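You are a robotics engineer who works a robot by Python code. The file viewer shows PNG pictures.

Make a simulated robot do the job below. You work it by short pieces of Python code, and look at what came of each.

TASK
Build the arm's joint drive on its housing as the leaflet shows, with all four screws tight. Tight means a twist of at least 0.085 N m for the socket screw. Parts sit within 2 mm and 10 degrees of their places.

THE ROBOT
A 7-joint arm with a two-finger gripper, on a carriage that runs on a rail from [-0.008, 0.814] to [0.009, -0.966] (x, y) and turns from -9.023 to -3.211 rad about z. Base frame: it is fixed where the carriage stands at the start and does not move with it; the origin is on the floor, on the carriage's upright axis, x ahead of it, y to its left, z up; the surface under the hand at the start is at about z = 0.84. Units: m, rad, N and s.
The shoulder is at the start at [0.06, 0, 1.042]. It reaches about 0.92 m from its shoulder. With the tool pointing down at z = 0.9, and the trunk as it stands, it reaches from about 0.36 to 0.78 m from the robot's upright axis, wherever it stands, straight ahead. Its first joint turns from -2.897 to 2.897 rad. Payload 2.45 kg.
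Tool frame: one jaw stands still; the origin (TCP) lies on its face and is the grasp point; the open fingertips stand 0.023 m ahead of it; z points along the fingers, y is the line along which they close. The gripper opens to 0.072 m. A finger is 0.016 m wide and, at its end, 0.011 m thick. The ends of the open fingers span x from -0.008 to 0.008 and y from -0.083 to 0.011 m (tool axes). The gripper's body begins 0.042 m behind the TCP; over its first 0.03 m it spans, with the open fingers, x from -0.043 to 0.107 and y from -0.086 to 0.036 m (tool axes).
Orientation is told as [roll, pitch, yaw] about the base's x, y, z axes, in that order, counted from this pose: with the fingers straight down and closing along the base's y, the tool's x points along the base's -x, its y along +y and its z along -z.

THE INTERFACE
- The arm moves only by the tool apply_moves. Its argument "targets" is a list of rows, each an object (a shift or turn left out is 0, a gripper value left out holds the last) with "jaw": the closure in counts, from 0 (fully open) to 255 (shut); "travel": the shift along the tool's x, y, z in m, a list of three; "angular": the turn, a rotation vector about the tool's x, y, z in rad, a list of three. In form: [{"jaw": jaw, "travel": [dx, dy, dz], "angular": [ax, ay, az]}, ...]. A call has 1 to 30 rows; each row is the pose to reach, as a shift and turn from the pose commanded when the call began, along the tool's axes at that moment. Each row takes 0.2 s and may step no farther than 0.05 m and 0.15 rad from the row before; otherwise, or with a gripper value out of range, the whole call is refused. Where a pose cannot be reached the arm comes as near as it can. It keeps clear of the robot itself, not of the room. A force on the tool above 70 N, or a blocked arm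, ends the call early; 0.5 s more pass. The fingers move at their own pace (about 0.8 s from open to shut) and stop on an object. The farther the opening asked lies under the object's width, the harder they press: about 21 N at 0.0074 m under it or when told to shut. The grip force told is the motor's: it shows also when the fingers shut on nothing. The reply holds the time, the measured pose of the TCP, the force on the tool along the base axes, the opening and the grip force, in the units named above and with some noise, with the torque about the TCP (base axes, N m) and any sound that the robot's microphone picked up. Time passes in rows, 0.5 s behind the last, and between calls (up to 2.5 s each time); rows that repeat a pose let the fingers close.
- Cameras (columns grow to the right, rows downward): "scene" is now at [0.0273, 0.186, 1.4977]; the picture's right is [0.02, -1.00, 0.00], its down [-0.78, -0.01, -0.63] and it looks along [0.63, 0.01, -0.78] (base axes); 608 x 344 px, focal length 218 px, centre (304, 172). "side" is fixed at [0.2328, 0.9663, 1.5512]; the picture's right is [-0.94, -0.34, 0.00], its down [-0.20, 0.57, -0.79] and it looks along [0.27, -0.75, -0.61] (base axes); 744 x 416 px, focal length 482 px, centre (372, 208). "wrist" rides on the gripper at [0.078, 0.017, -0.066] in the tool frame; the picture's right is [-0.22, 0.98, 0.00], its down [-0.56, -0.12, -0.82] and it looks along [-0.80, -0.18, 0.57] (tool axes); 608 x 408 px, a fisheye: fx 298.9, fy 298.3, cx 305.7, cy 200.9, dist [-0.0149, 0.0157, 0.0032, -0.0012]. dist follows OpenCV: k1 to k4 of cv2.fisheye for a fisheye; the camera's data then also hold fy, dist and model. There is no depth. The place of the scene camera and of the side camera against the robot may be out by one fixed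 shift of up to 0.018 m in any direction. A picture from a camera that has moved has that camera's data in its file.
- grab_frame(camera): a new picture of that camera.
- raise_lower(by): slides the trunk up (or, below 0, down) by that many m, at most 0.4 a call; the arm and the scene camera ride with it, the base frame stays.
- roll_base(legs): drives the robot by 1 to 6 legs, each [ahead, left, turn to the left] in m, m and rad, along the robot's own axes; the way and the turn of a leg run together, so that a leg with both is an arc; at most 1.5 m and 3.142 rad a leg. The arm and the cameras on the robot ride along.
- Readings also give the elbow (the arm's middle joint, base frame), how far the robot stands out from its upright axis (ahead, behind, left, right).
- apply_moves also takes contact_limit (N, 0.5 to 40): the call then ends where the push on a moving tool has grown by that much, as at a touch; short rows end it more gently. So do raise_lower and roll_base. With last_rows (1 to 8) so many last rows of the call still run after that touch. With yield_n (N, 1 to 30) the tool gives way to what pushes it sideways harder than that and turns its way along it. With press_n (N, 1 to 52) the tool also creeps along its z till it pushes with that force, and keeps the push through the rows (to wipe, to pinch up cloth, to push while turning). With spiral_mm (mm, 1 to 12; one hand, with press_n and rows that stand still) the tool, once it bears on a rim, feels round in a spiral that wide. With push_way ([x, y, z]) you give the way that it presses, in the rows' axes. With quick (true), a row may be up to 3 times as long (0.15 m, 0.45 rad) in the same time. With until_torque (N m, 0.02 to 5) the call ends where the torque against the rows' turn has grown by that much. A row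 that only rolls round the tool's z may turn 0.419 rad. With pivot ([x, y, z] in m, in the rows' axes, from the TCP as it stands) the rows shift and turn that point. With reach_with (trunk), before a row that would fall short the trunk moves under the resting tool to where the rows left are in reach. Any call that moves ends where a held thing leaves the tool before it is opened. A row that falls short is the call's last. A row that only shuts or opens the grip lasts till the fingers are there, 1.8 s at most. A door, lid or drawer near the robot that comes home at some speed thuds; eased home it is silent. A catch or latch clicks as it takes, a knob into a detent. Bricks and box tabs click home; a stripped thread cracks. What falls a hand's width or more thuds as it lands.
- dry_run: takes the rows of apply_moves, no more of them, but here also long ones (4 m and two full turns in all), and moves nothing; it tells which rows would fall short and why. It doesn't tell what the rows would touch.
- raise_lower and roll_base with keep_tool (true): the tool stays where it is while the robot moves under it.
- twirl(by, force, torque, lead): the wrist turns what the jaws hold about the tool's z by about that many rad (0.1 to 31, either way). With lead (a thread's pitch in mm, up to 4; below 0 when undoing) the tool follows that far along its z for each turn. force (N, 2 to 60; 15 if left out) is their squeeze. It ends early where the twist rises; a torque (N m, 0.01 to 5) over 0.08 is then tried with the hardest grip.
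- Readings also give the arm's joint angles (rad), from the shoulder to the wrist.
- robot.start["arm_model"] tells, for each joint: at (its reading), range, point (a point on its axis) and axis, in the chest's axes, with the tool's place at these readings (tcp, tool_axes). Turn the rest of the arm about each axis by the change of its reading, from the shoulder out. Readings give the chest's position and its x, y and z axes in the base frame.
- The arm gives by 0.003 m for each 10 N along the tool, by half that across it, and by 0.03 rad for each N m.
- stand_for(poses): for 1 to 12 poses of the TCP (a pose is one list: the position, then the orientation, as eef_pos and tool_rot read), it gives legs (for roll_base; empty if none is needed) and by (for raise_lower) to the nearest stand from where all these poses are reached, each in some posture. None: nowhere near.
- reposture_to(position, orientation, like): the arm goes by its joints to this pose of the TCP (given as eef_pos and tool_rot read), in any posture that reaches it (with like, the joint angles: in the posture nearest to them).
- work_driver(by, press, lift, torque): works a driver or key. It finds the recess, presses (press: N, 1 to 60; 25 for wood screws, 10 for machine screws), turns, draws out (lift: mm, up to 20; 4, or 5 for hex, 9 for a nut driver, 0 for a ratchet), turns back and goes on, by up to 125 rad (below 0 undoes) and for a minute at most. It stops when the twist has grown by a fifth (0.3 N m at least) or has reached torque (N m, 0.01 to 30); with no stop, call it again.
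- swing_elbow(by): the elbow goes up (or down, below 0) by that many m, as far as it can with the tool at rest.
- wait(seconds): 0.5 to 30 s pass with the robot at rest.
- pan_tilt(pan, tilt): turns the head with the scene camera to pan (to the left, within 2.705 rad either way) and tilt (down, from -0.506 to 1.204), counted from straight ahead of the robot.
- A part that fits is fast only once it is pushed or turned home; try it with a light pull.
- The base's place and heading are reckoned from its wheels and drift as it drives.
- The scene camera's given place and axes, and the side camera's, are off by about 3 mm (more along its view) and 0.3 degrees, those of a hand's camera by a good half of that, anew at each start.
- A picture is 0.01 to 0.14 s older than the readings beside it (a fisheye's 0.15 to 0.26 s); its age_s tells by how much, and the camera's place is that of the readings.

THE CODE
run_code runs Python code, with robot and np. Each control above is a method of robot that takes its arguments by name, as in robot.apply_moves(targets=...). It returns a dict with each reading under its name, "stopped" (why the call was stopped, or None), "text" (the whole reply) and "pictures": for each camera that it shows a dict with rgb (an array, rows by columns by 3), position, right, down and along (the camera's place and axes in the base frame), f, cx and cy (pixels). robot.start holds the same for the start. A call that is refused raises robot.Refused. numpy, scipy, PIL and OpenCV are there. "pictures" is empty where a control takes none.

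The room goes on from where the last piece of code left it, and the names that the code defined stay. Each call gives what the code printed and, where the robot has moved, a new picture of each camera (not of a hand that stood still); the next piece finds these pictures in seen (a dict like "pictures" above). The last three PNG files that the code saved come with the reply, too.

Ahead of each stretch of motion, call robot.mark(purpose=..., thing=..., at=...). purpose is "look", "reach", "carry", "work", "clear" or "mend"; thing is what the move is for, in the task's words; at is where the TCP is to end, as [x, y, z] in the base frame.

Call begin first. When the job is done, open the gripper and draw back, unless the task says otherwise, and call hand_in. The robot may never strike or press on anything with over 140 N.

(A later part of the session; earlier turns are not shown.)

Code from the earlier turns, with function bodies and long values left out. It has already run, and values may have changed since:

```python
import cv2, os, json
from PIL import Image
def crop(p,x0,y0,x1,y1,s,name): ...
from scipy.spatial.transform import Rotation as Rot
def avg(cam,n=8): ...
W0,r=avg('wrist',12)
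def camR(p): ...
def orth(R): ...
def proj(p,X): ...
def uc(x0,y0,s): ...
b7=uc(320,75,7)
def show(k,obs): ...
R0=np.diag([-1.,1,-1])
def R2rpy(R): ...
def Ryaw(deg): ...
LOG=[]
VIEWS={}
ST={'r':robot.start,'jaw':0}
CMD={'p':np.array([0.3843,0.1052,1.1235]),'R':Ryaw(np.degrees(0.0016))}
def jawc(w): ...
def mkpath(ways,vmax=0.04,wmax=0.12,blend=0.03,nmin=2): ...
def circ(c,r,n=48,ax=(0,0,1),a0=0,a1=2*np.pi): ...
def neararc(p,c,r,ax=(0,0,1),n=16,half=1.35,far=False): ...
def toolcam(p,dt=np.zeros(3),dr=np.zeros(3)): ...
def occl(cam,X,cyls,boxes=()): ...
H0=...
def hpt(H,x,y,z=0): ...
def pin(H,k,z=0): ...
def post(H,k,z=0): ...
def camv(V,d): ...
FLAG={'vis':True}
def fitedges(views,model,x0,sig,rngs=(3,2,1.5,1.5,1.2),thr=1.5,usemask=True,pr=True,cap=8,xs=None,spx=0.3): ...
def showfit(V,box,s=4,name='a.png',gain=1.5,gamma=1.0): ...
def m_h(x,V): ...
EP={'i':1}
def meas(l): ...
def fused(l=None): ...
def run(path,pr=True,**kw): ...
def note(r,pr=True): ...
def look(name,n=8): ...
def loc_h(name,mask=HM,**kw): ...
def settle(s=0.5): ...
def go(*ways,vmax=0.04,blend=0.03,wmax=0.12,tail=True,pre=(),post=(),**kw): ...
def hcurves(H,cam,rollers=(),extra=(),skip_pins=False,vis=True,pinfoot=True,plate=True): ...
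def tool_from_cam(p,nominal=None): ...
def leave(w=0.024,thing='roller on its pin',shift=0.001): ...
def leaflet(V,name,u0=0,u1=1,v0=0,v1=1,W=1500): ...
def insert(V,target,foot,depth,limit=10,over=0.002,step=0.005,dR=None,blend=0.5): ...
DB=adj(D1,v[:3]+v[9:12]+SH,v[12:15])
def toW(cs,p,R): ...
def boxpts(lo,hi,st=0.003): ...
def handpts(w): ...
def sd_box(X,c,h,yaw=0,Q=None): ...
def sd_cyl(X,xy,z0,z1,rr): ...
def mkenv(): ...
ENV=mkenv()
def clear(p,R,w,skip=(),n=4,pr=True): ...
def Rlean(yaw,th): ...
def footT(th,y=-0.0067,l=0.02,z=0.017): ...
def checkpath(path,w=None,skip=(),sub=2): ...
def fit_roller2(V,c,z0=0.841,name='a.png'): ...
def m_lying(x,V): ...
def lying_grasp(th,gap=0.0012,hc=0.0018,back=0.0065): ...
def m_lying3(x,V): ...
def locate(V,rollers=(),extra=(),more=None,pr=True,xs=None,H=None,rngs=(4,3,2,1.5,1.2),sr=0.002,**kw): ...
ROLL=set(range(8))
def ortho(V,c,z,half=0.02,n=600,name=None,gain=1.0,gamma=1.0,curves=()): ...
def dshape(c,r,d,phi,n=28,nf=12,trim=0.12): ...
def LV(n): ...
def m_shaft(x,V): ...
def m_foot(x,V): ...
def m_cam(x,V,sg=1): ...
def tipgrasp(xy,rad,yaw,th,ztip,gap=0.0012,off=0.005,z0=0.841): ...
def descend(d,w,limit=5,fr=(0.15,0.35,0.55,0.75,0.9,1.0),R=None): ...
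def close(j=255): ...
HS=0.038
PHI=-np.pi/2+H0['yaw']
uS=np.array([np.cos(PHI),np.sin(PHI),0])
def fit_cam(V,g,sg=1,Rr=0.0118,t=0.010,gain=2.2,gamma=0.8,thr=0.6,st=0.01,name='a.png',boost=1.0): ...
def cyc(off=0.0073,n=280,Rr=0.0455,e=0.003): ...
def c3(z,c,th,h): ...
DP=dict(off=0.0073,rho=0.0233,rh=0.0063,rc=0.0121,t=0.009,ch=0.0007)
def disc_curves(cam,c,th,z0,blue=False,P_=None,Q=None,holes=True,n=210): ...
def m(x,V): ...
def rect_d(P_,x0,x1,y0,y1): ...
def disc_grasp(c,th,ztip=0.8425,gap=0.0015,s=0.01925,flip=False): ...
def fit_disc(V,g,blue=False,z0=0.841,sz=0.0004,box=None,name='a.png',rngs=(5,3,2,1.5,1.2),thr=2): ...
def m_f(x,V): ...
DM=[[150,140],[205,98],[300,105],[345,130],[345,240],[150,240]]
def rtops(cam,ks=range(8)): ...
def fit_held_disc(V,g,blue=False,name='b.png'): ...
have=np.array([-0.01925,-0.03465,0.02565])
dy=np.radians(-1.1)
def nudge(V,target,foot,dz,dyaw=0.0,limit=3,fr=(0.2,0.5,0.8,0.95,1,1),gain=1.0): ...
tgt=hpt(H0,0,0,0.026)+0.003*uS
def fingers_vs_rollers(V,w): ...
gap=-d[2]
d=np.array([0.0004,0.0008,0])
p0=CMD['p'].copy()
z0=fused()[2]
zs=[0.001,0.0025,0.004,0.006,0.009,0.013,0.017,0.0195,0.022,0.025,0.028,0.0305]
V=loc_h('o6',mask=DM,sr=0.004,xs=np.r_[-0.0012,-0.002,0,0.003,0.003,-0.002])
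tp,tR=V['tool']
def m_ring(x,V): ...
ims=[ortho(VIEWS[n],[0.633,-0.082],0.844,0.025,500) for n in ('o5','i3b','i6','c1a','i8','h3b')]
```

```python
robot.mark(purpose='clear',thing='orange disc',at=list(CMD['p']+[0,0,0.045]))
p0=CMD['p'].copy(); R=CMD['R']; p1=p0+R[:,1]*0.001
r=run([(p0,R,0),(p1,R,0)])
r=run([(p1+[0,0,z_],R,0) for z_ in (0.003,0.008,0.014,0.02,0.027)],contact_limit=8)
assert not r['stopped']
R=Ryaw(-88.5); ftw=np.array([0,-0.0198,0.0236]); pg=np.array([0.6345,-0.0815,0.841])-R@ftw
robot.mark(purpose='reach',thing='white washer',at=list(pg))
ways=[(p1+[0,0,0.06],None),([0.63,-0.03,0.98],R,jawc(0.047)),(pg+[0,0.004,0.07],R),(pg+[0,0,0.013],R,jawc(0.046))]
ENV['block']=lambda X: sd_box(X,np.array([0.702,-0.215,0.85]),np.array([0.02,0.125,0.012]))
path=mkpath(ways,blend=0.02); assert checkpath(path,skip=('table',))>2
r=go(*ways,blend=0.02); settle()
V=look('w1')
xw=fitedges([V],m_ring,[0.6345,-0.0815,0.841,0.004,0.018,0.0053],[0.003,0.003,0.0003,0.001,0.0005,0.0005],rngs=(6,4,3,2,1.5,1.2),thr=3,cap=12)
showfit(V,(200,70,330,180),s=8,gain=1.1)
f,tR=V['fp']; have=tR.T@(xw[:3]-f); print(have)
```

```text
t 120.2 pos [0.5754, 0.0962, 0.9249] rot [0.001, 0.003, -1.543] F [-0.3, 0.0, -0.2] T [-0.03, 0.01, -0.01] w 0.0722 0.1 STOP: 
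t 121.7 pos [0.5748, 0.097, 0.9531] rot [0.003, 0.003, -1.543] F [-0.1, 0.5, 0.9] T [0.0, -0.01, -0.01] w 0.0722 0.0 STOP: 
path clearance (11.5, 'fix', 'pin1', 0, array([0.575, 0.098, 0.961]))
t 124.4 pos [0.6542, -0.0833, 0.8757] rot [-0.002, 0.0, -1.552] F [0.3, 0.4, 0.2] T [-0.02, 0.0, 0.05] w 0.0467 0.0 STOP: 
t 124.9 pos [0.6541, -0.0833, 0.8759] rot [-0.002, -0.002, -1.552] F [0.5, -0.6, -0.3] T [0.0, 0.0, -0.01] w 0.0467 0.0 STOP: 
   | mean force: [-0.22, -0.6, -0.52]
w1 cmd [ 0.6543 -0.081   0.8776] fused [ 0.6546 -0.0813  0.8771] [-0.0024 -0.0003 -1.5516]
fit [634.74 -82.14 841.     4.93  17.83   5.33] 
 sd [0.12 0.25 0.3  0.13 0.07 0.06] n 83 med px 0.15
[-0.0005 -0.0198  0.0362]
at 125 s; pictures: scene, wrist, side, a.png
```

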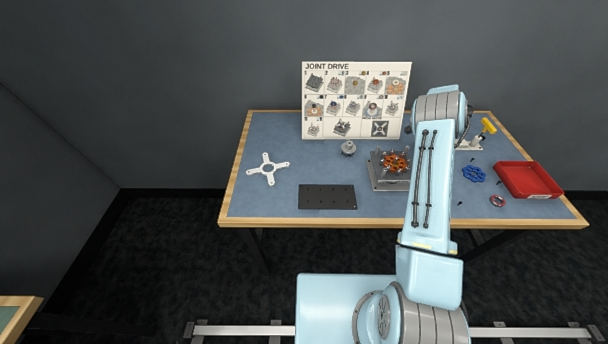

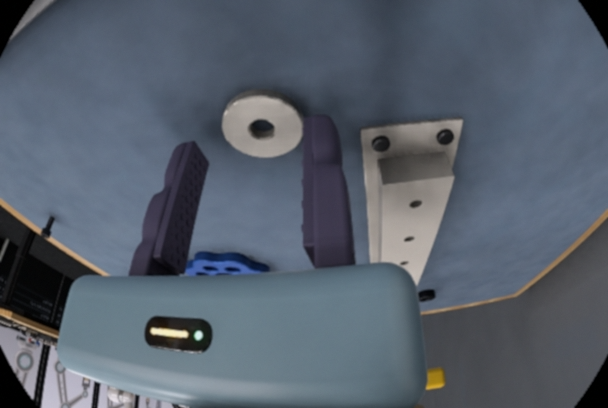

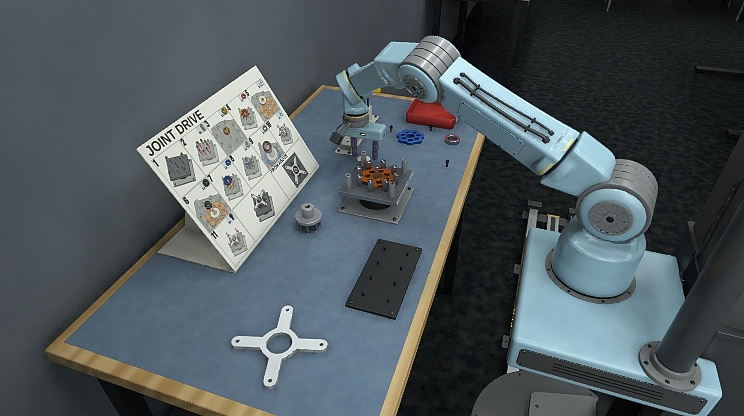

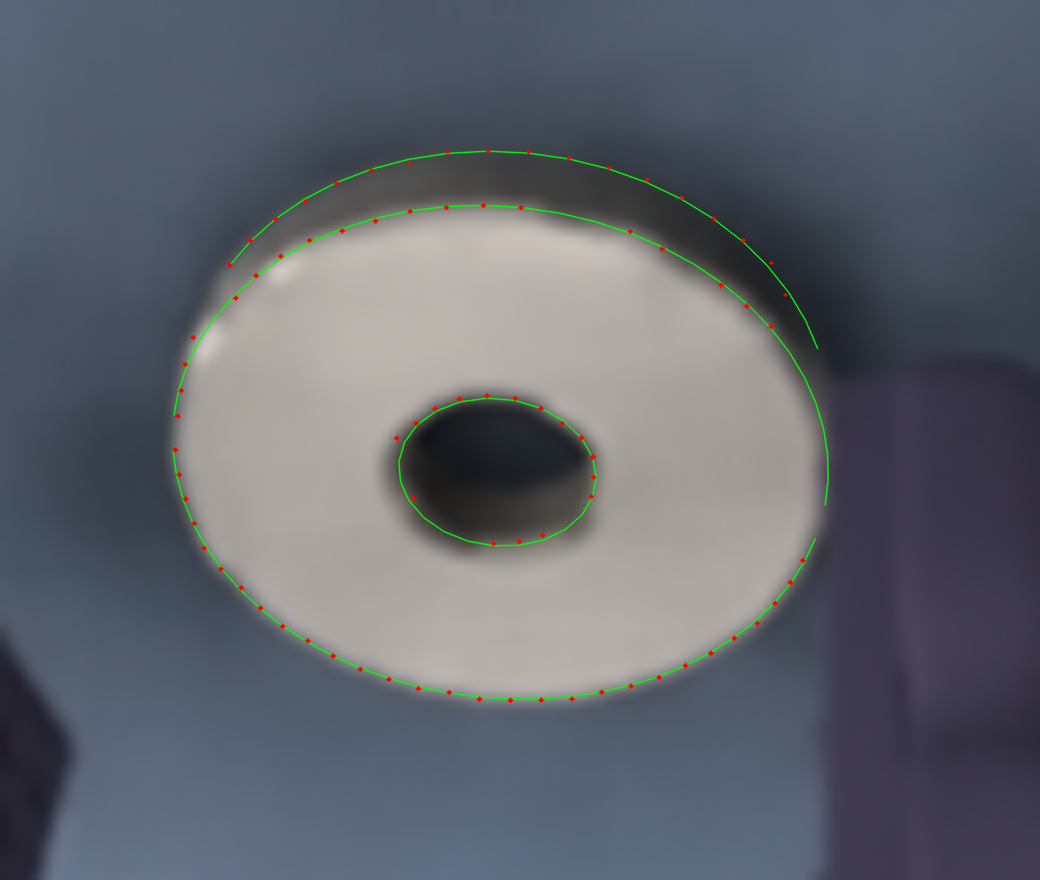

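```python
d=tR@(have-np.array([0.0002,-0.0196,0.0237])); print(d)
r=descend(d,0.044,limit=4,fr=(0.2,0.45,0.7,0.9,1.0))
r=close(); V=look('w2'); zf=V['fp'][0][2]-0.841; print(zf)
assert 0.033<r['width']<0.037
ft=np.array([0.0,-0.0178,zf]); R=CMD['R']; ph=hpt(H0,0,0,HS+0.006)+[0.0012,0.0015,0]-R@ft; p0=CMD['p'].copy()
robot.mark(purpose='carry',thing='white washer onto the shaft',at=list(ph-[0,0,HS-0.004]))
ways=[(p0+[0,0,0.07],None),([0.635,-0.04,0.99],R),(ph+[0.012,-0.018,0.022],R),(ph+[0,0,0.012],R),(ph,R)]
path=mkpath(ways,blend=0.02); assert checkpath(path,w=0.035,skip=('table',))>4
r=go(*ways,blend=0.02); settle()
WM=[[205,100],[315,100],[315,195],[205,195]]
ORG=lambda cam:[(c[0],'abs',c[2]*occl(cam,c[0],[(*pin(H0,k)[:2],0.9,0.928,0.0085) for k in range(8)]+[(*post(H0,k)[:2],0.9,0.938,0.0085) for k in range(4)])) if isinstance(c,tuple) else c for c in []]
V=loc_h('w3',mask=WM,sr=0.004,xs=np.r_[-0.0012,-0.002,0,0.003,0.003,-0.002],pinfoot=False)
```

```text
[-0.0002 -0.0007 -0.0125]
t 126.2 pos [0.6541, -0.0825, 0.8632] rot [-0.002, -0.002, -1.552] F [0.5, 0.1, 0.2] T [0.02, 0.01, -0.01] w 0.0441 0.1 STOP: 
t 126.9 pos [0.6542, -0.0825, 0.8632] rot [-0.002, -0.002, -1.552] F [-0.2, 0.7, 0.1] T [0.0, 0.0, 0.03] w 0.0346 20.5 STOP: 
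   | mean force: [-0.07, -0.09, -0.02]
w2 cmd [ 0.6541 -0.0817  0.8651] fused [ 0.6545 -0.0813  0.8647] [-0.0023 -0.0001 -1.5515]
0.023658813828911773
path clearance (14.2, 'fix', 'shaft', 9, array([0.558, 0.081, 0.968]))
t 129.6 pos [0.5571, 0.0786, 0.9651] rot [-0.002, -0.002, -1.552] F [0.2, 0.0, 0.2] T [-0.01, -0.01, 0.01] w 0.0346 20.9 STOP: 
t 130.1 pos [0.5571, 0.0784, 0.9652] rot [-0.002, -0.002, -1.552] F [-0.6, -0.2, 0.0] T [0.0, 0.0, 0.0] w 0.0346 21.0 STOP: 
   | mean force: [-0.25, 0.24, -0.1]
w3 cmd [0.5577 0.081  0.9682] fused [0.5574 0.0804 0.9673] [-0.002  -0.0013 -1.5517]
fit [-0.57 -0.81 -1.37  0.18  9.04 -0.33] 
 sd [0.12 0.1  0.09 0.83 0.75 0.44] n 201 med px 0.26
tool in housing frame [0.5562 0.0796 0.9661] [-0.0111 -0.001  -1.5521]
cmd-vis [0.0015 0.0014 0.0021]
at 130 s; pictures: scene, wrist, side, a.png
```

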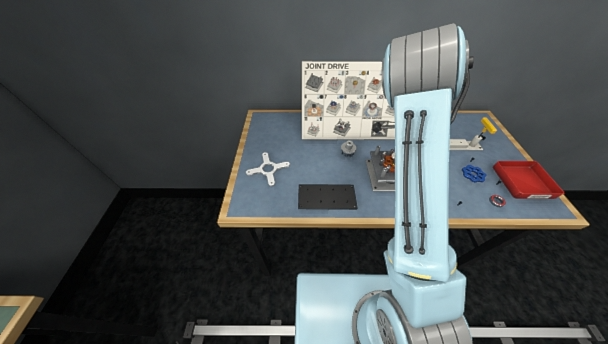

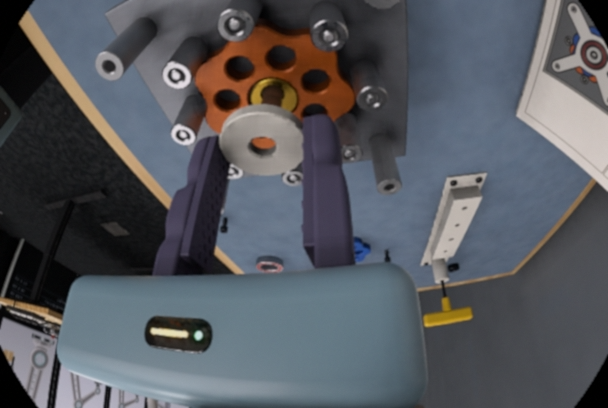

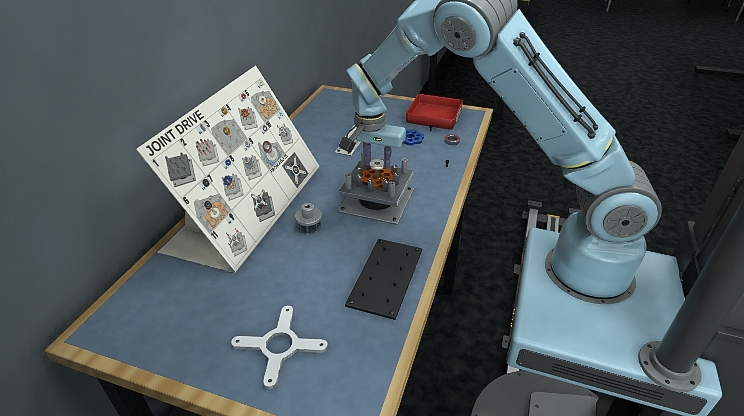

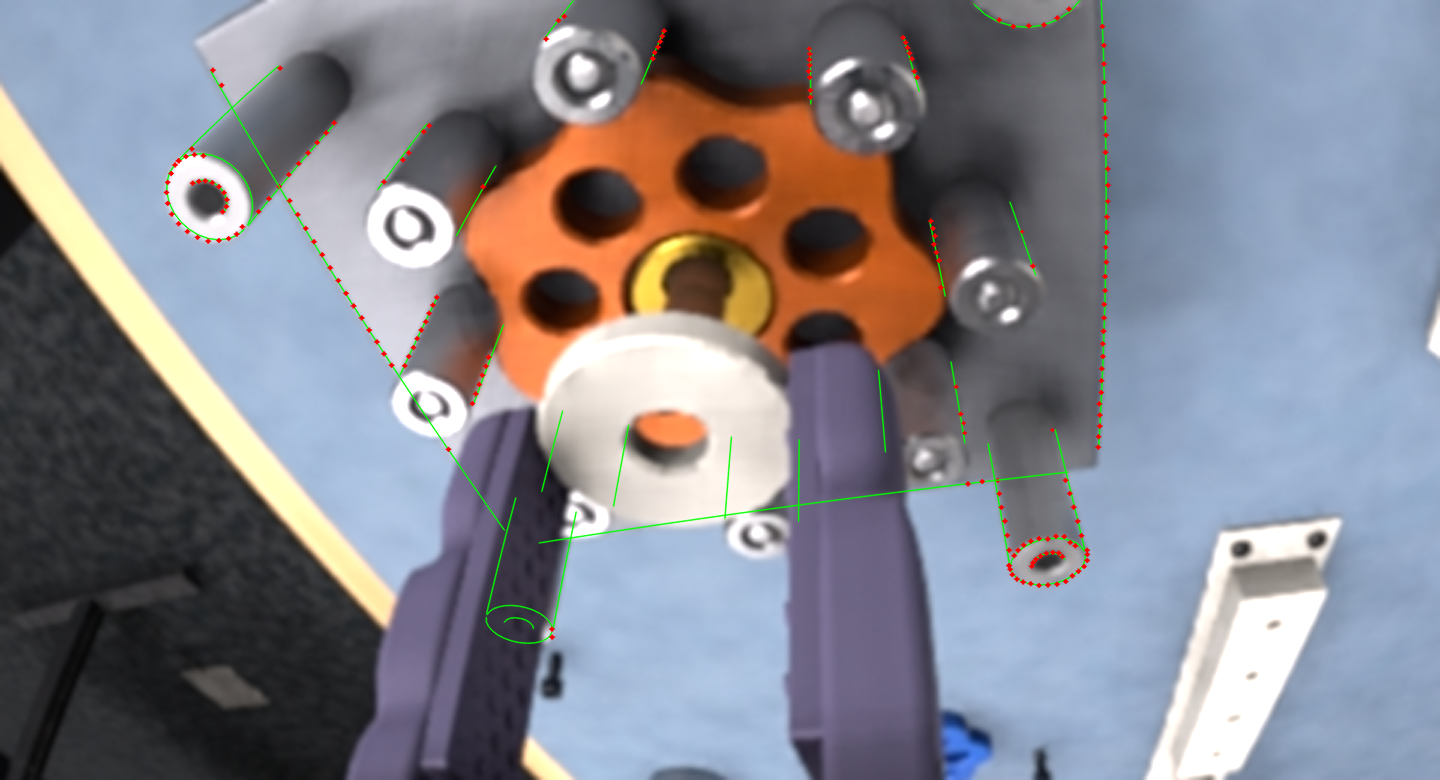

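```python
def OCC(): return [(*pin(H0,k)[:2],0.9,0.928,0.0082) for k in range(8)]+[(*post(H0,k)[:2],0.9,0.938,0.0082) for k in range(4)]
def disc_holes(cam,blue,dth=0.0,extra=(),z0=0.0,centre=True,dc=(0,0)):
    sg=-1 if blue else 1; c=hpt(H0,dc[0],dc[1])+sg*0.003*uS; th=PHI+(np.pi if blue else 0)+dth; out=[]; zt=H0['zp']+z0+DP['t']-0.0007
    cs=[circ([c[0]+DP['rho']*np.cos(th+2*np.pi*(k+0.5*blue)/7),c[1]+DP['rho']*np.sin(th+2*np.pi*(k+0.5*blue)/7),zt],DP['rh'],24) for k in range(7)]
    for q in cs:
        out.append((q,'abs',occl(cam,q,OCC()+[(*hpt(H0,0,0)[:2],0.9,0.94,0.0065)]+list(extra)) if FLAG['vis'] else None))
    return out
def rtops(cam,ks=range(8)): return [circ(pin(H0,k,0.0259),0.0040,16) for k in ks]
def loc2(V,more,sr=0.004,x0=None,nx=0,sx=(),pr=True,rngs=(3,2,1.5,1.2),**kw):
    def m(x,V):
        cam=camv(V,x[:6]); return cam,hcurves(H0,cam,rollers=ROLL,vis=FLAG['vis'],**kw)+more(cam,x[6:])
    x0=np.r_[-0.0012,-0.0015,0,0.003,0.003,-0.001] if x0 is None else x0
    st=None
    if 'loc' in V: st=np.r_[V['loc']['position']-V['position'],Rot.from_matrix(orth(camR(V['loc'])).T@orth(camR(V))).as_rotvec(),np.zeros(len(sx))]
    x=fitedges([V],m,np.r_[x0,np.zeros(len(sx))],[0.0015]*3+[sr]*3+list(sx),rngs=rngs,thr=1.2,cap=6,pr=pr,xs=st)
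    cam=camv(V,x[:6]); cam['rgb']=V['rgb']; cam['f32']=V['f32']; V['loc']=cam; V['tool']=tool_from_cam(cam,False)
    print('tool in housing frame',V['tool'][0],R2rpy(V['tool'][1]),'cmd-vis',V['cmd'][0]-V['tool'][0]); return x[6:]
ex=loc2(V,lambda cam,e: disc_holes(cam,False,e[0],dc=e[1:3],z0=e[3]),sx=(0.02,0.0005,0.0005,0.0005),pinfoot=False); showfit(V,(80,0,430,200),s=4,gain=1.3)
def level(V):
    T=toolcam(V); T.pop('gm',None); T.pop('sm',None); W_=dict(T); W_['position']=R0@T['position']
    for k in ('right','down','along'): W_[k]=R0@T[k]
    return W_
W_=level(V)
xw=fitedges([W_],m_ring,[0,-0.01775,-0.0237,0.0049,0.01783,0.0053],[0.002,0.00015,0.0006,0.0002,0.0001,0.0003],rngs=(3,2,1.5,1.2),thr=3,cap=12); showfit(W_,(200,90,330,190),s=8,gain=1.1,name='b.png')
foot=R0@xw[:3]; tp,tR=V['tool']; print(foot,tp+tR@foot-hpt(H0,0,0,HS))
```

```text
fit [-0.57 -0.83 -1.36  0.31  8.97 -0.33  8.26 -0.28  0.62 -0.09] 
 sd [0.12 0.1  0.09 0.82 0.74 0.44 2.05 0.07 0.13 0.21] n 256 med px 0.25
tool in housing frame [0.5562 0.0796 0.9661] [-0.011  -0.0009 -1.5521] cmd-vis [0.0015 0.0014 0.0021]
fit [ -0.71 -17.84 -23.54   4.79  17.79   5.31] 
 sd [0.24 0.11 0.28 0.08 0.06 0.05] n 69 med px 0.17
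[ 0.0007 -0.0178  0.0235] [-0.0006  0.0009  0.0042]
at 130 s; pictures: a.png, b.png
```

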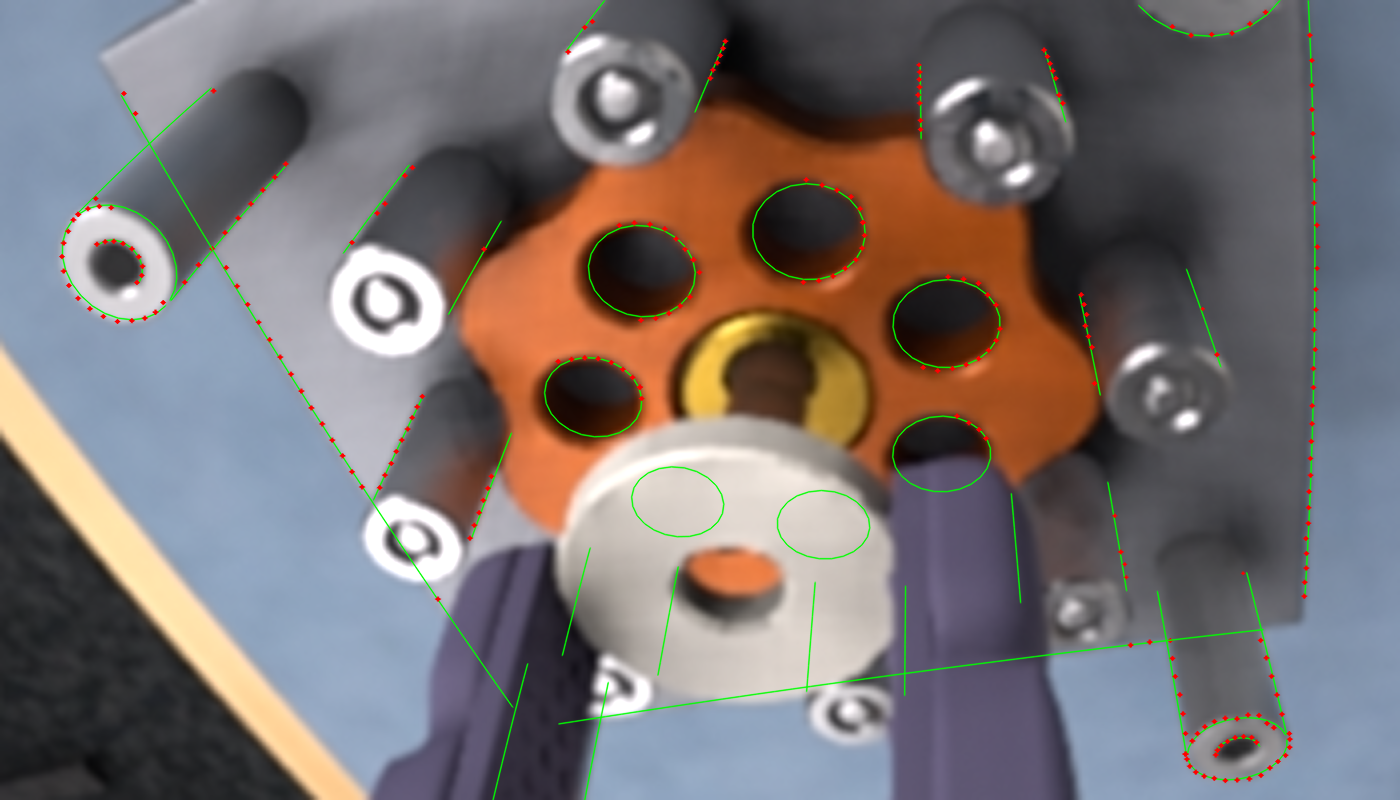

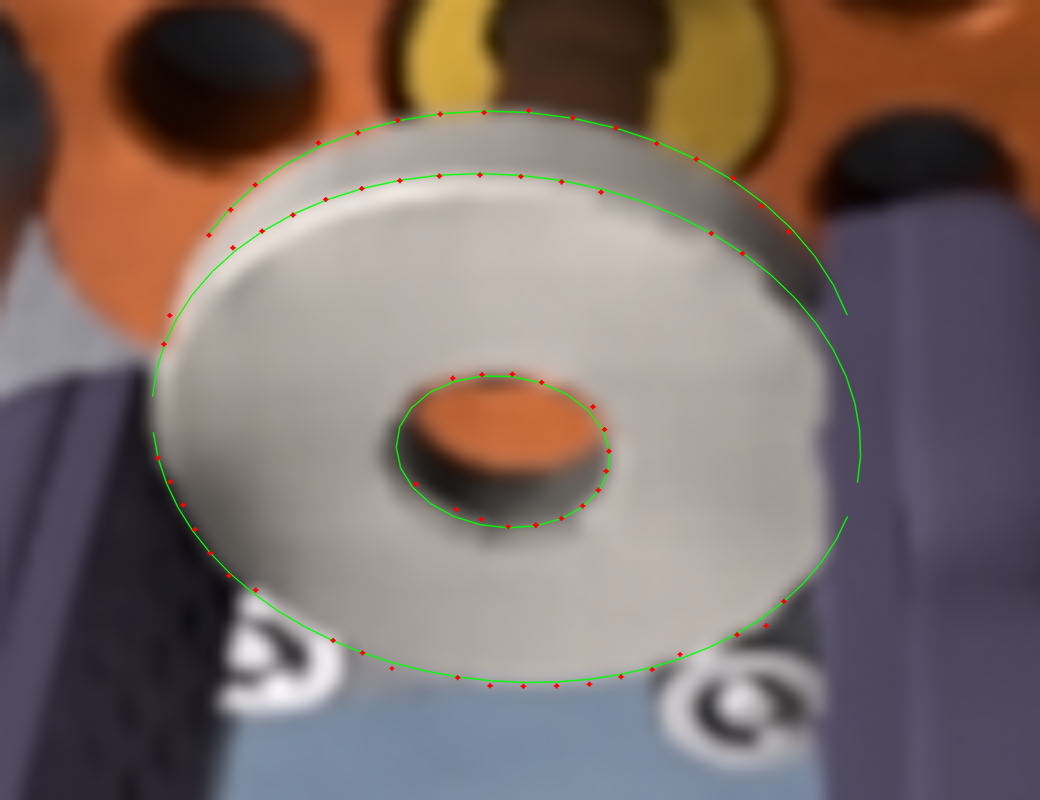

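```python
e=insert(V,hpt(H0,0,0,HS)+[-0.0002,0.0006,0],foot,HS-0.010,blend=0.0,limit=5,over=0.002,step=0.004)
V=loc_h('w4',mask=WM,sr=0.004,xs=np.r_[-0.0012,-0.002,0,0.003,0.003,-0.002],pinfoot=False); tp,tR=V['tool']; print(tp+tR@foot-hpt(H0,0,0,0.01))
```

```text
shift [ 0.0004 -0.0003  0.    ] gap 0.004215819323414416
t 132.5 pos [0.557, 0.0792, 0.9329] rot [-0.004, -0.002, -1.552] F [0.3, -0.3, 2.5] T [-0.01, 0.07, 0.0] w 0.0346 21.2 STOP: 
went 32.0 of 32.2
w4 cmd [0.5581 0.0806 0.9339] fused [0.5581 0.0808 0.9345] [-0.0026 -0.0005 -1.5508]
fit [-1.55 -2.03 -0.22  2.64  1.43 -1.05] 
 sd [0.06 0.04 0.05 0.51 0.53 0.29] n 228 med px 0.24
tool in housing frame [0.5564 0.0789 0.9341] [-0.004   0.0021 -1.5519]
cmd-vis [ 0.0017  0.0017 -0.0002]
[-0.0003  0.0003  0.0001]
at 133 s; pictures: scene, wrist, side, a.png
```

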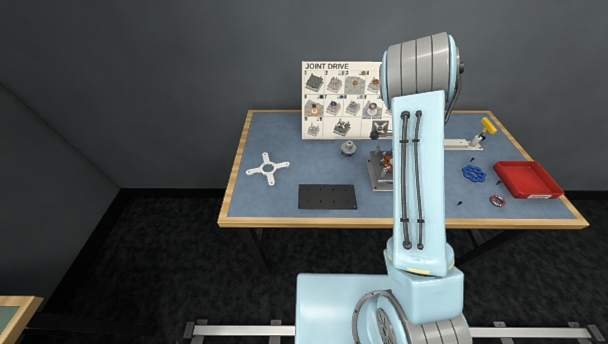

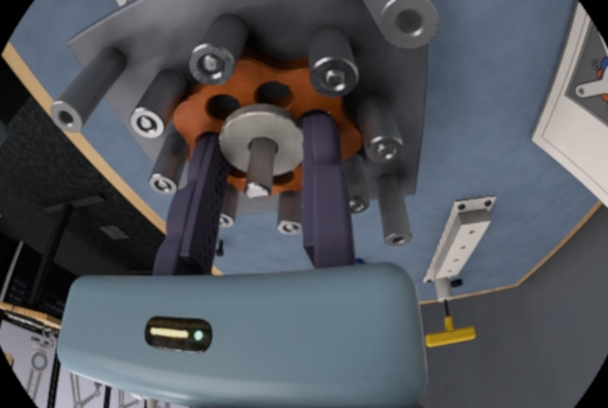

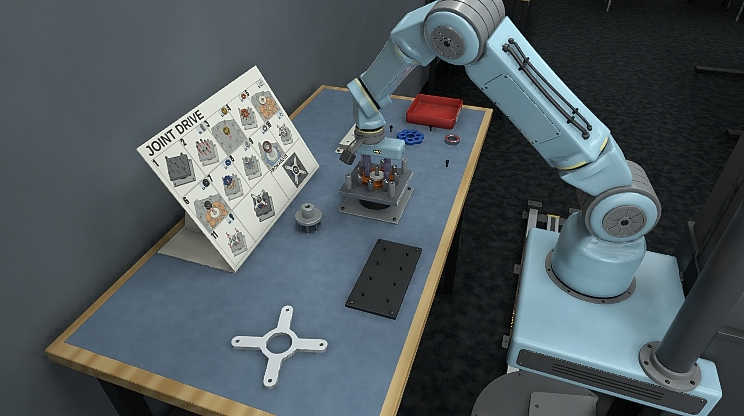

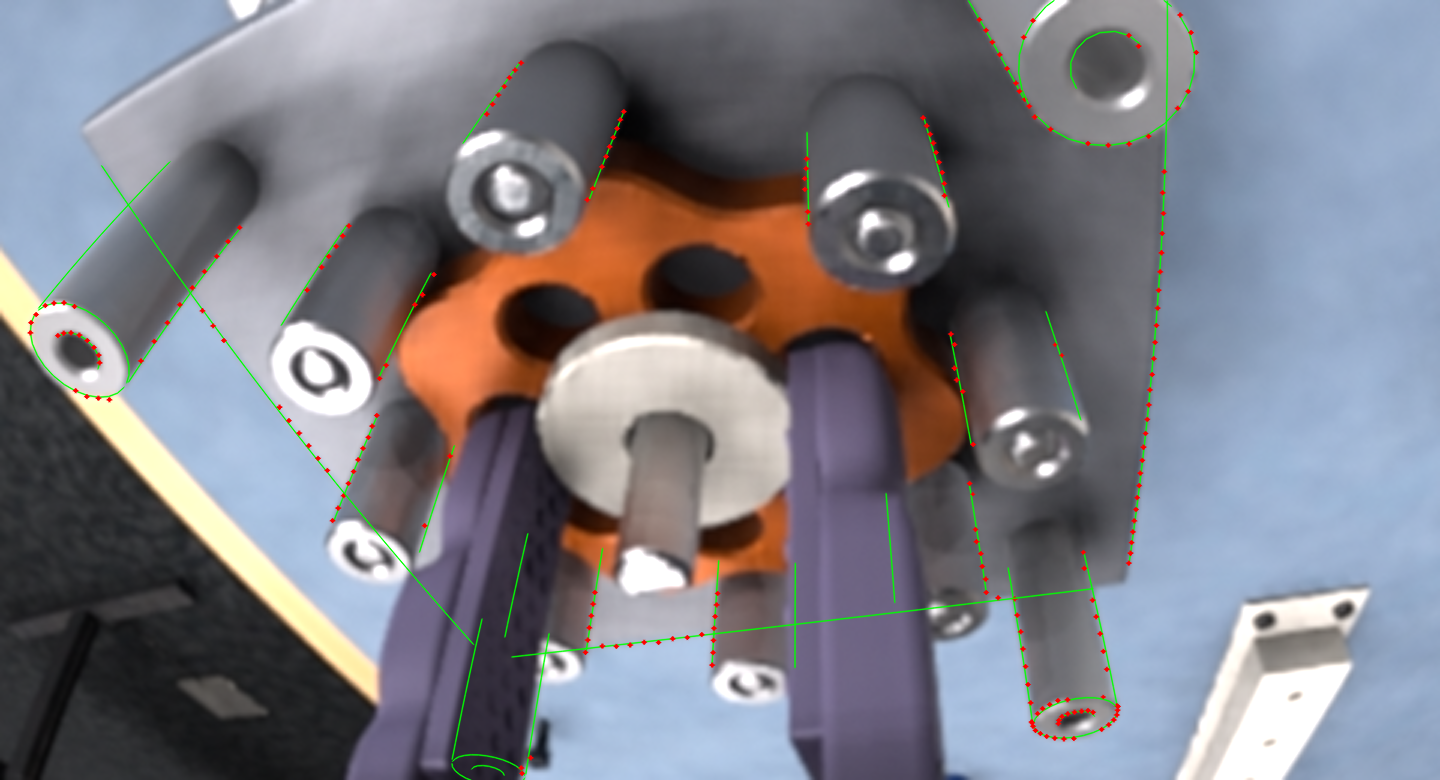

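```python
def zoom(V,X,h=22,s=12,gain=2.0,gamma=0.6):
    cam=V.get('loc',V); u=proj(cam,[X])[0].astype(int); im=V['f32'][max(u[1]-h,0):u[1]+h,max(u[0]-h,0):u[0]+h]
    out=np.zeros((2*h,2*h,3),np.float32); out[:im.shape[0],:im.shape[1]]=im
    return np.clip(255*(np.clip(cv2.resize(out,None,fx=s,fy=s,interpolation=cv2.INTER_CUBIC)*gain,0,255)/255)**gamma,0,255).astype(np.uint8)
Xb=[0.752,-0.376,0.847]
ims=[zoom(q,Xb) for q in (VIEWS['w1'],VIEWS['w3'],VIEWS['o4'])]+[zoom(W0,np.subtract(Xb,[0,0.0035,0])),zoom(DB,Xb),zoom(VIEWS['c1a'],Xb)]
Image.fromarray(np.vstack([np.hstack(ims[:3]),np.hstack(ims[3:])])).save('a.png')
V=VIEWS['w3']; crop(V,400,160,520,340,7,'b.png'); V=VIEWS['h6']; crop(V,0,110,180,270,7,'c.png')
```

```text
at 133 s; pictures: a.png, b.png, c.png
```

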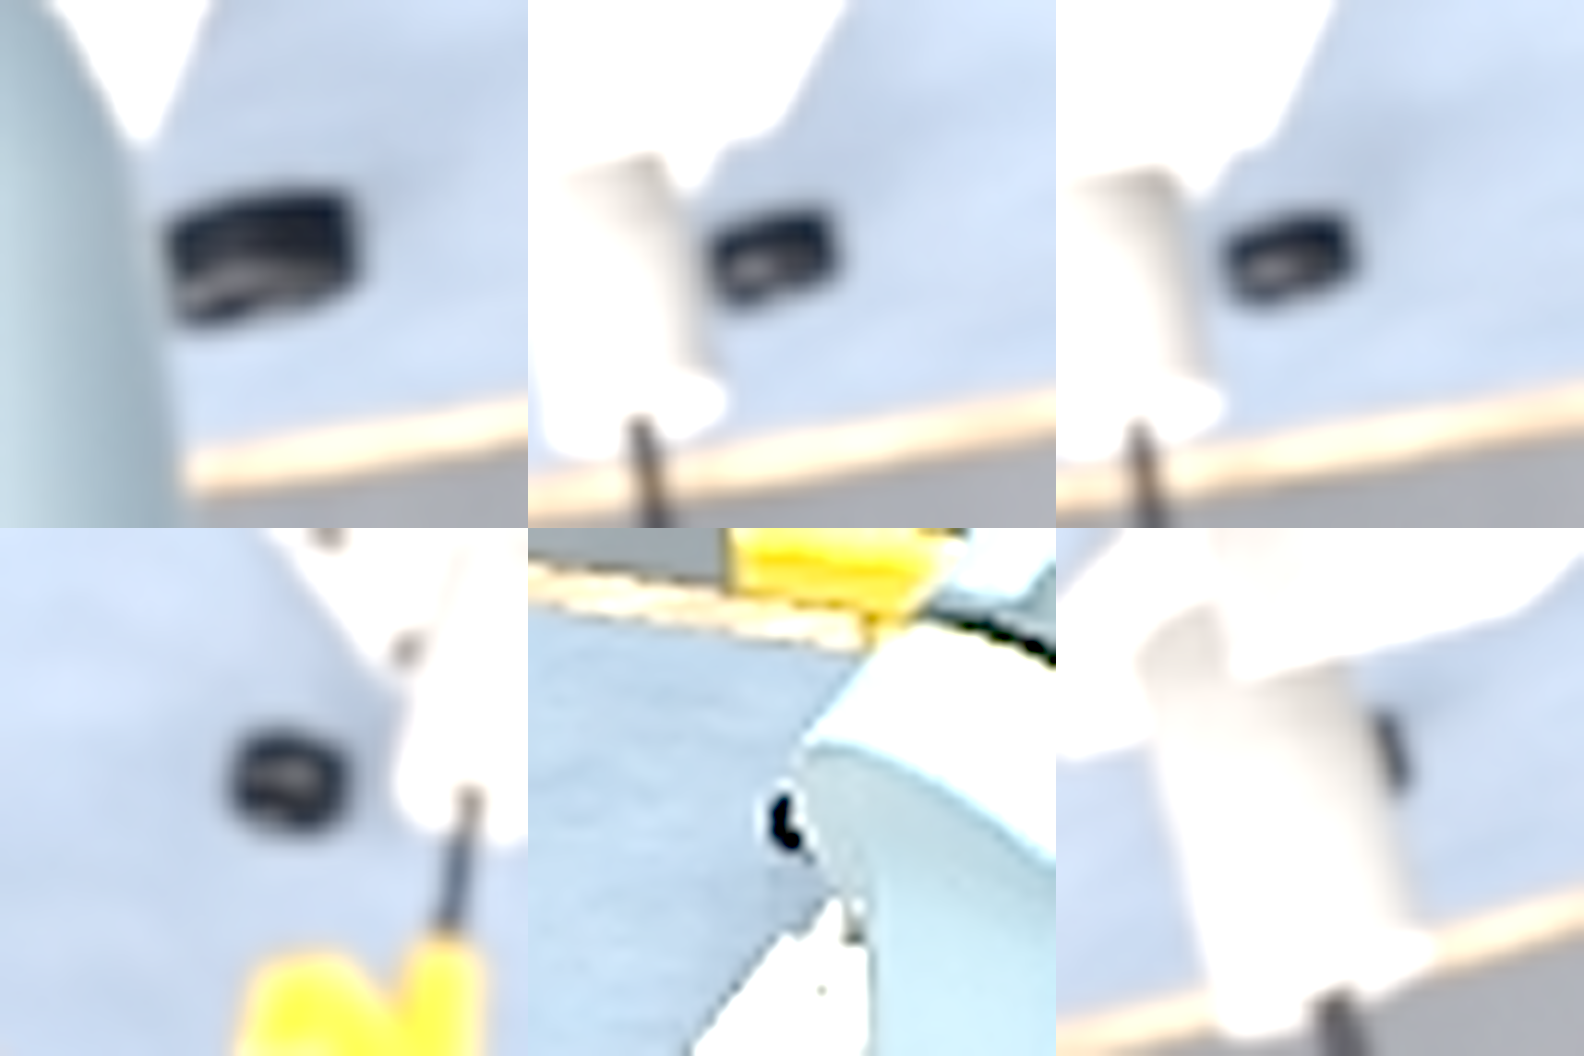

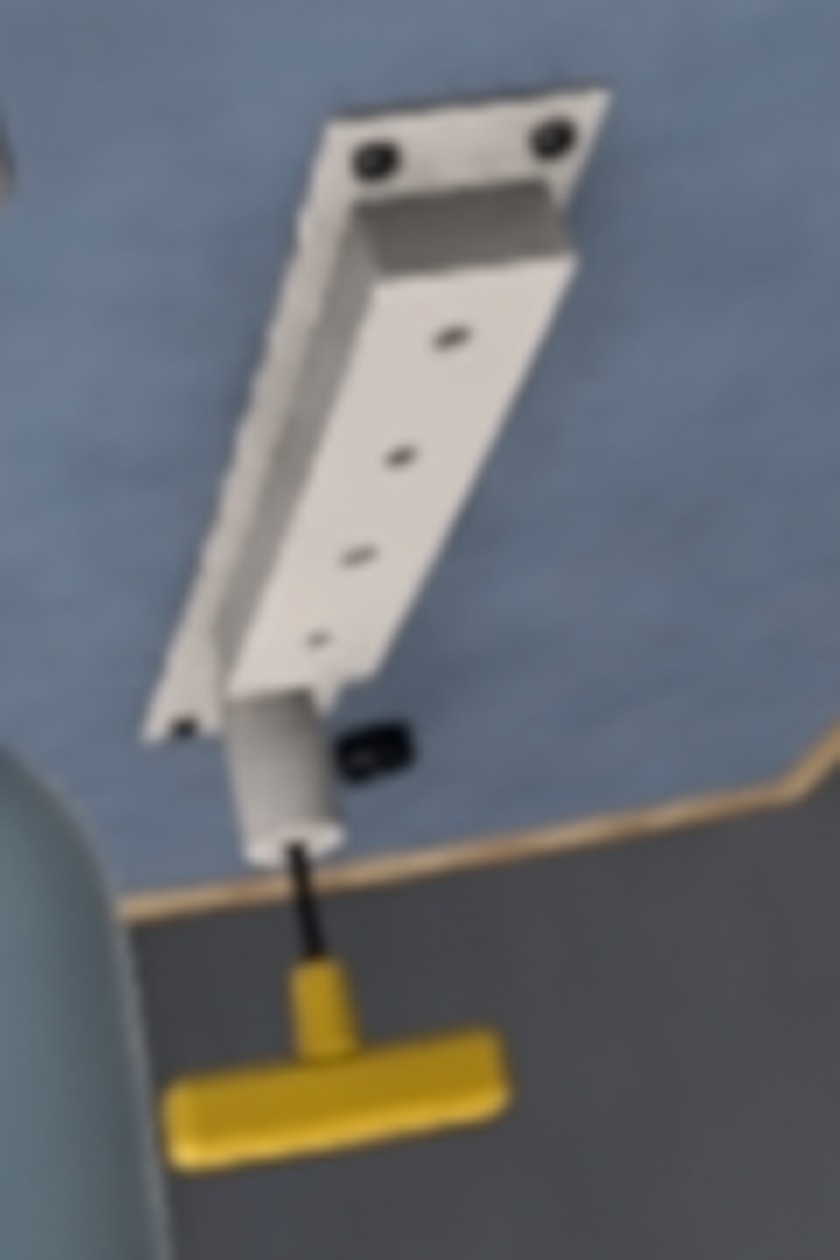

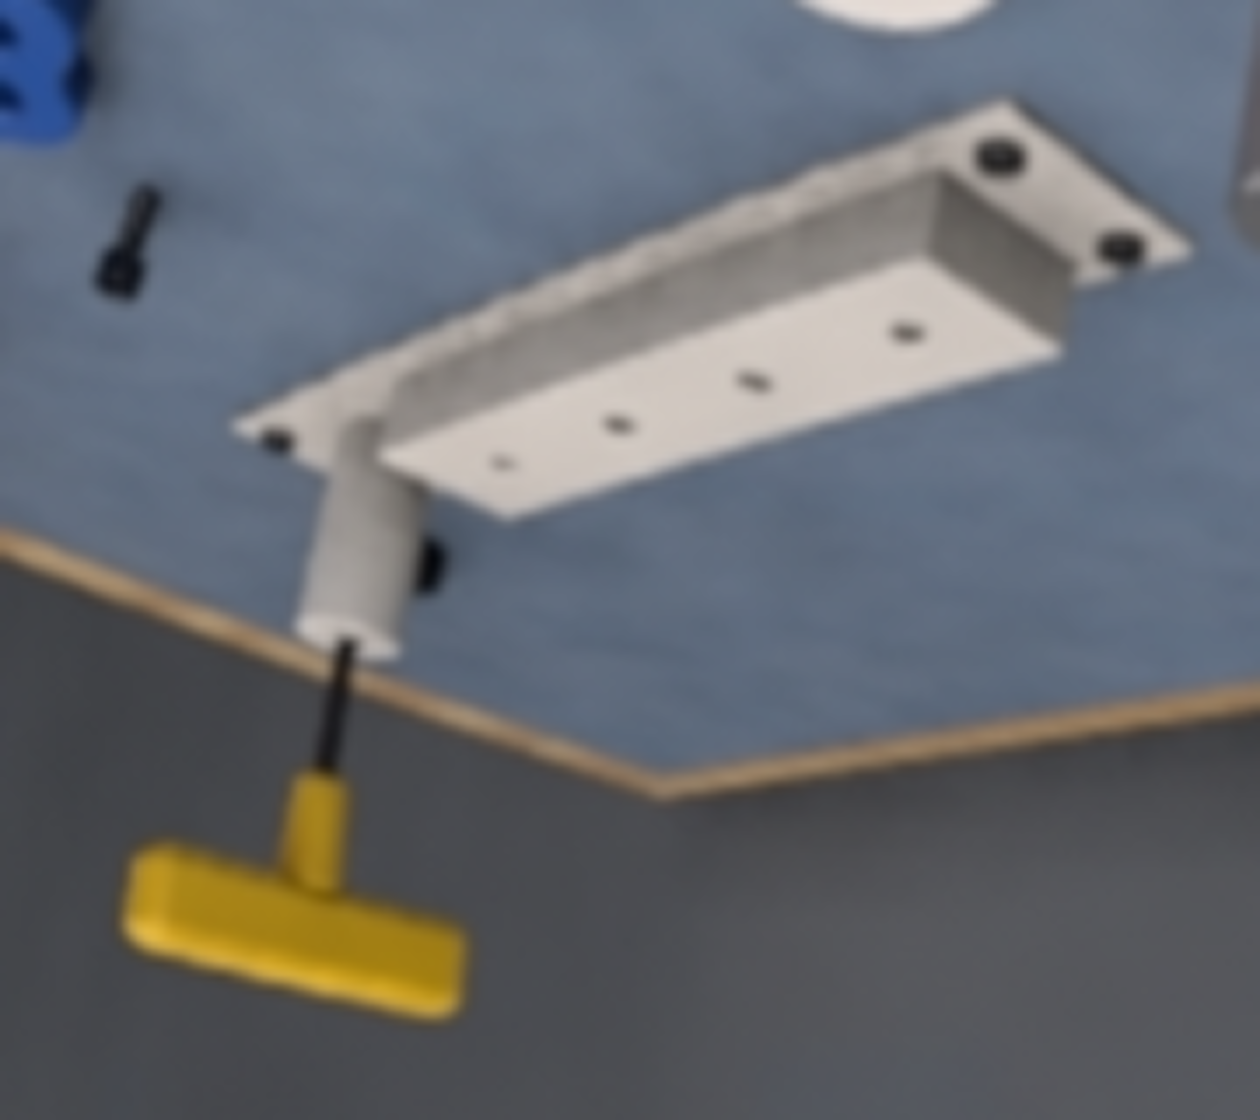

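```python
e3=uc(400,160,7); e6=uc(0,110,7); A_,B_=VIEWS['w3']['loc'],VIEWS['h6']['loc']
k0=show('handle near end',[(A_,e3(178,1124)),(B_,e6(140,897)),(DB,b7(424,98))]); k1=show('handle far end',[(A_,e3(500,1070)),(B_,e6(458,972)),(DB,b7(250,78))])
show('stand top',[(A_,e3(293,845)),(B_,e6(348,640)),(DB,b7(336,217))]); show('neck bottom',[(A_,e3(315,958)),(B_,e6(325,772)),(DB,b7(336,160))])
kb=show('black',[(A_,e3(374,752)),(VIEWS['w1'],np.array([427.3,295.6])),(DB,b7(290,232))])
leave(w=0.040,thing='white washer')
robot.mark(purpose='reach',thing='black cam',at=[0.752,-0.363,0.866])
p0=CMD['p'].copy()
r=go((p0+[0,0,0.06],None),([0.60,0.05,1.03],Ryaw(-45),jawc(0.034)),tail=False,blend=0.025)
def roll(dy):
    b0=np.mean([l['chest position'] for l in LOG[max(EP['i'],len(LOG)-25):]],0); y0=fused()
    r=note(robot.roll_base(legs=[[-0.00955*dy,dy,0.0]])); LOG[-1]['cam']=tool_from_cam(robot.grab_frame(camera='wrist')['pictures']['wrist'])
    l=LOG[-1]; m_=meas(l); mv=np.mean([m_[0]-meas(LOG[-2])[0],m_[2]-meas(LOG[-2])[2],np.array(l['chest position'])-b0],0); mv[2]=0; print('moved',mv,l['robot x, y, heading'])
    CMD['p']=CMD['p']+mv; EP['i']=len(LOG)-1; l['cmd']=(CMD['p'].copy(),CMD['R'].copy()); return r
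r=roll(-0.45)
S2,_=avg('scene',8); V=look('b0')
crop(S2,150,100,460,230,4,'a.png')
Image.fromarray(zoom(V,kb,h=25,s=16)).save('b.png')
```

```text
handle near end [ 0.6648 -0.3131  0.9483] [array([0. , 0.3]), array([-0.1, -0.3]), array([-0.,  0.])]
handle far end [ 0.7413 -0.3066  0.9486] [array([ 0.4, -0.3]), array([-0.3,  0.3]), array([0.1, 0.1])]
stand top [ 0.7032 -0.3114  0.8866] [array([1.1, 0.2]), array([-0.4,  0.2]), array([0.3, 0.4])]
neck bottom [ 0.703  -0.3105  0.9146] [array([0.7, 0.1]), array([-0.2,  0.1]), array([0.3, 0.2])]
black [ 0.7498 -0.3755  0.8443] [array([1.4, 0.3]), array([-1.4, -0.8]), array([ 0.3, -0. ])]
t 133.2 pos [0.5585, 0.0778, 0.933] rot [-0.004, -0.002, -1.552] F [0.1, 0.1, 0.0] T [-0.01, 0.02, 0.0] w 0.0399 0.0 STOP: 
t 135.6 pos [0.5999, 0.0489, 1.0284] rot [-0.006, 0.002, -0.794] F [-0.8, -0.3, -0.6] T [0.01, -0.01, -0.05] w 0.0342 0.0 STOP: 
t 138.5 pos [0.6044, -0.3897, 1.028] rot [-0.004, 0.001, -0.783] F [0.3, -0.6, 1.1] T [-0.01, 0.0, 0.02] w 0.0342 0.1 STOP: 
moved [nan nan  0.] [0.0017, -0.2426, 0.002]
code20:9: RuntimeWarning: invalid value encountered in divide
  return np.nansum(e*w,0)/w.sum(0)
b0 cmd [ nan  nan 1.03] fused [ nan  nan 1.03] [-0.0033  0.0009 -0.7839]
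code79:3: RuntimeWarning: invalid value encountered in cast
  cam=V.get('loc',V); u=proj(cam,[X])[0].astype(int); im=V['f32'][max(u[1]-h,0):u[1]+h,max(u[0]-h,0):u[0]+h]
code79:3: RuntimeWarning: overflow encountered in scalar subtract
  cam=V.get('loc',V); u=proj(cam,[X])[0].astype(int); im=V['f32'][max(u[1]-h,0):u[1]+h,max(u[0]-h,0):u[0]+h]
at 139 s; pictures: scene, wrist, side, a.png, b.png
```

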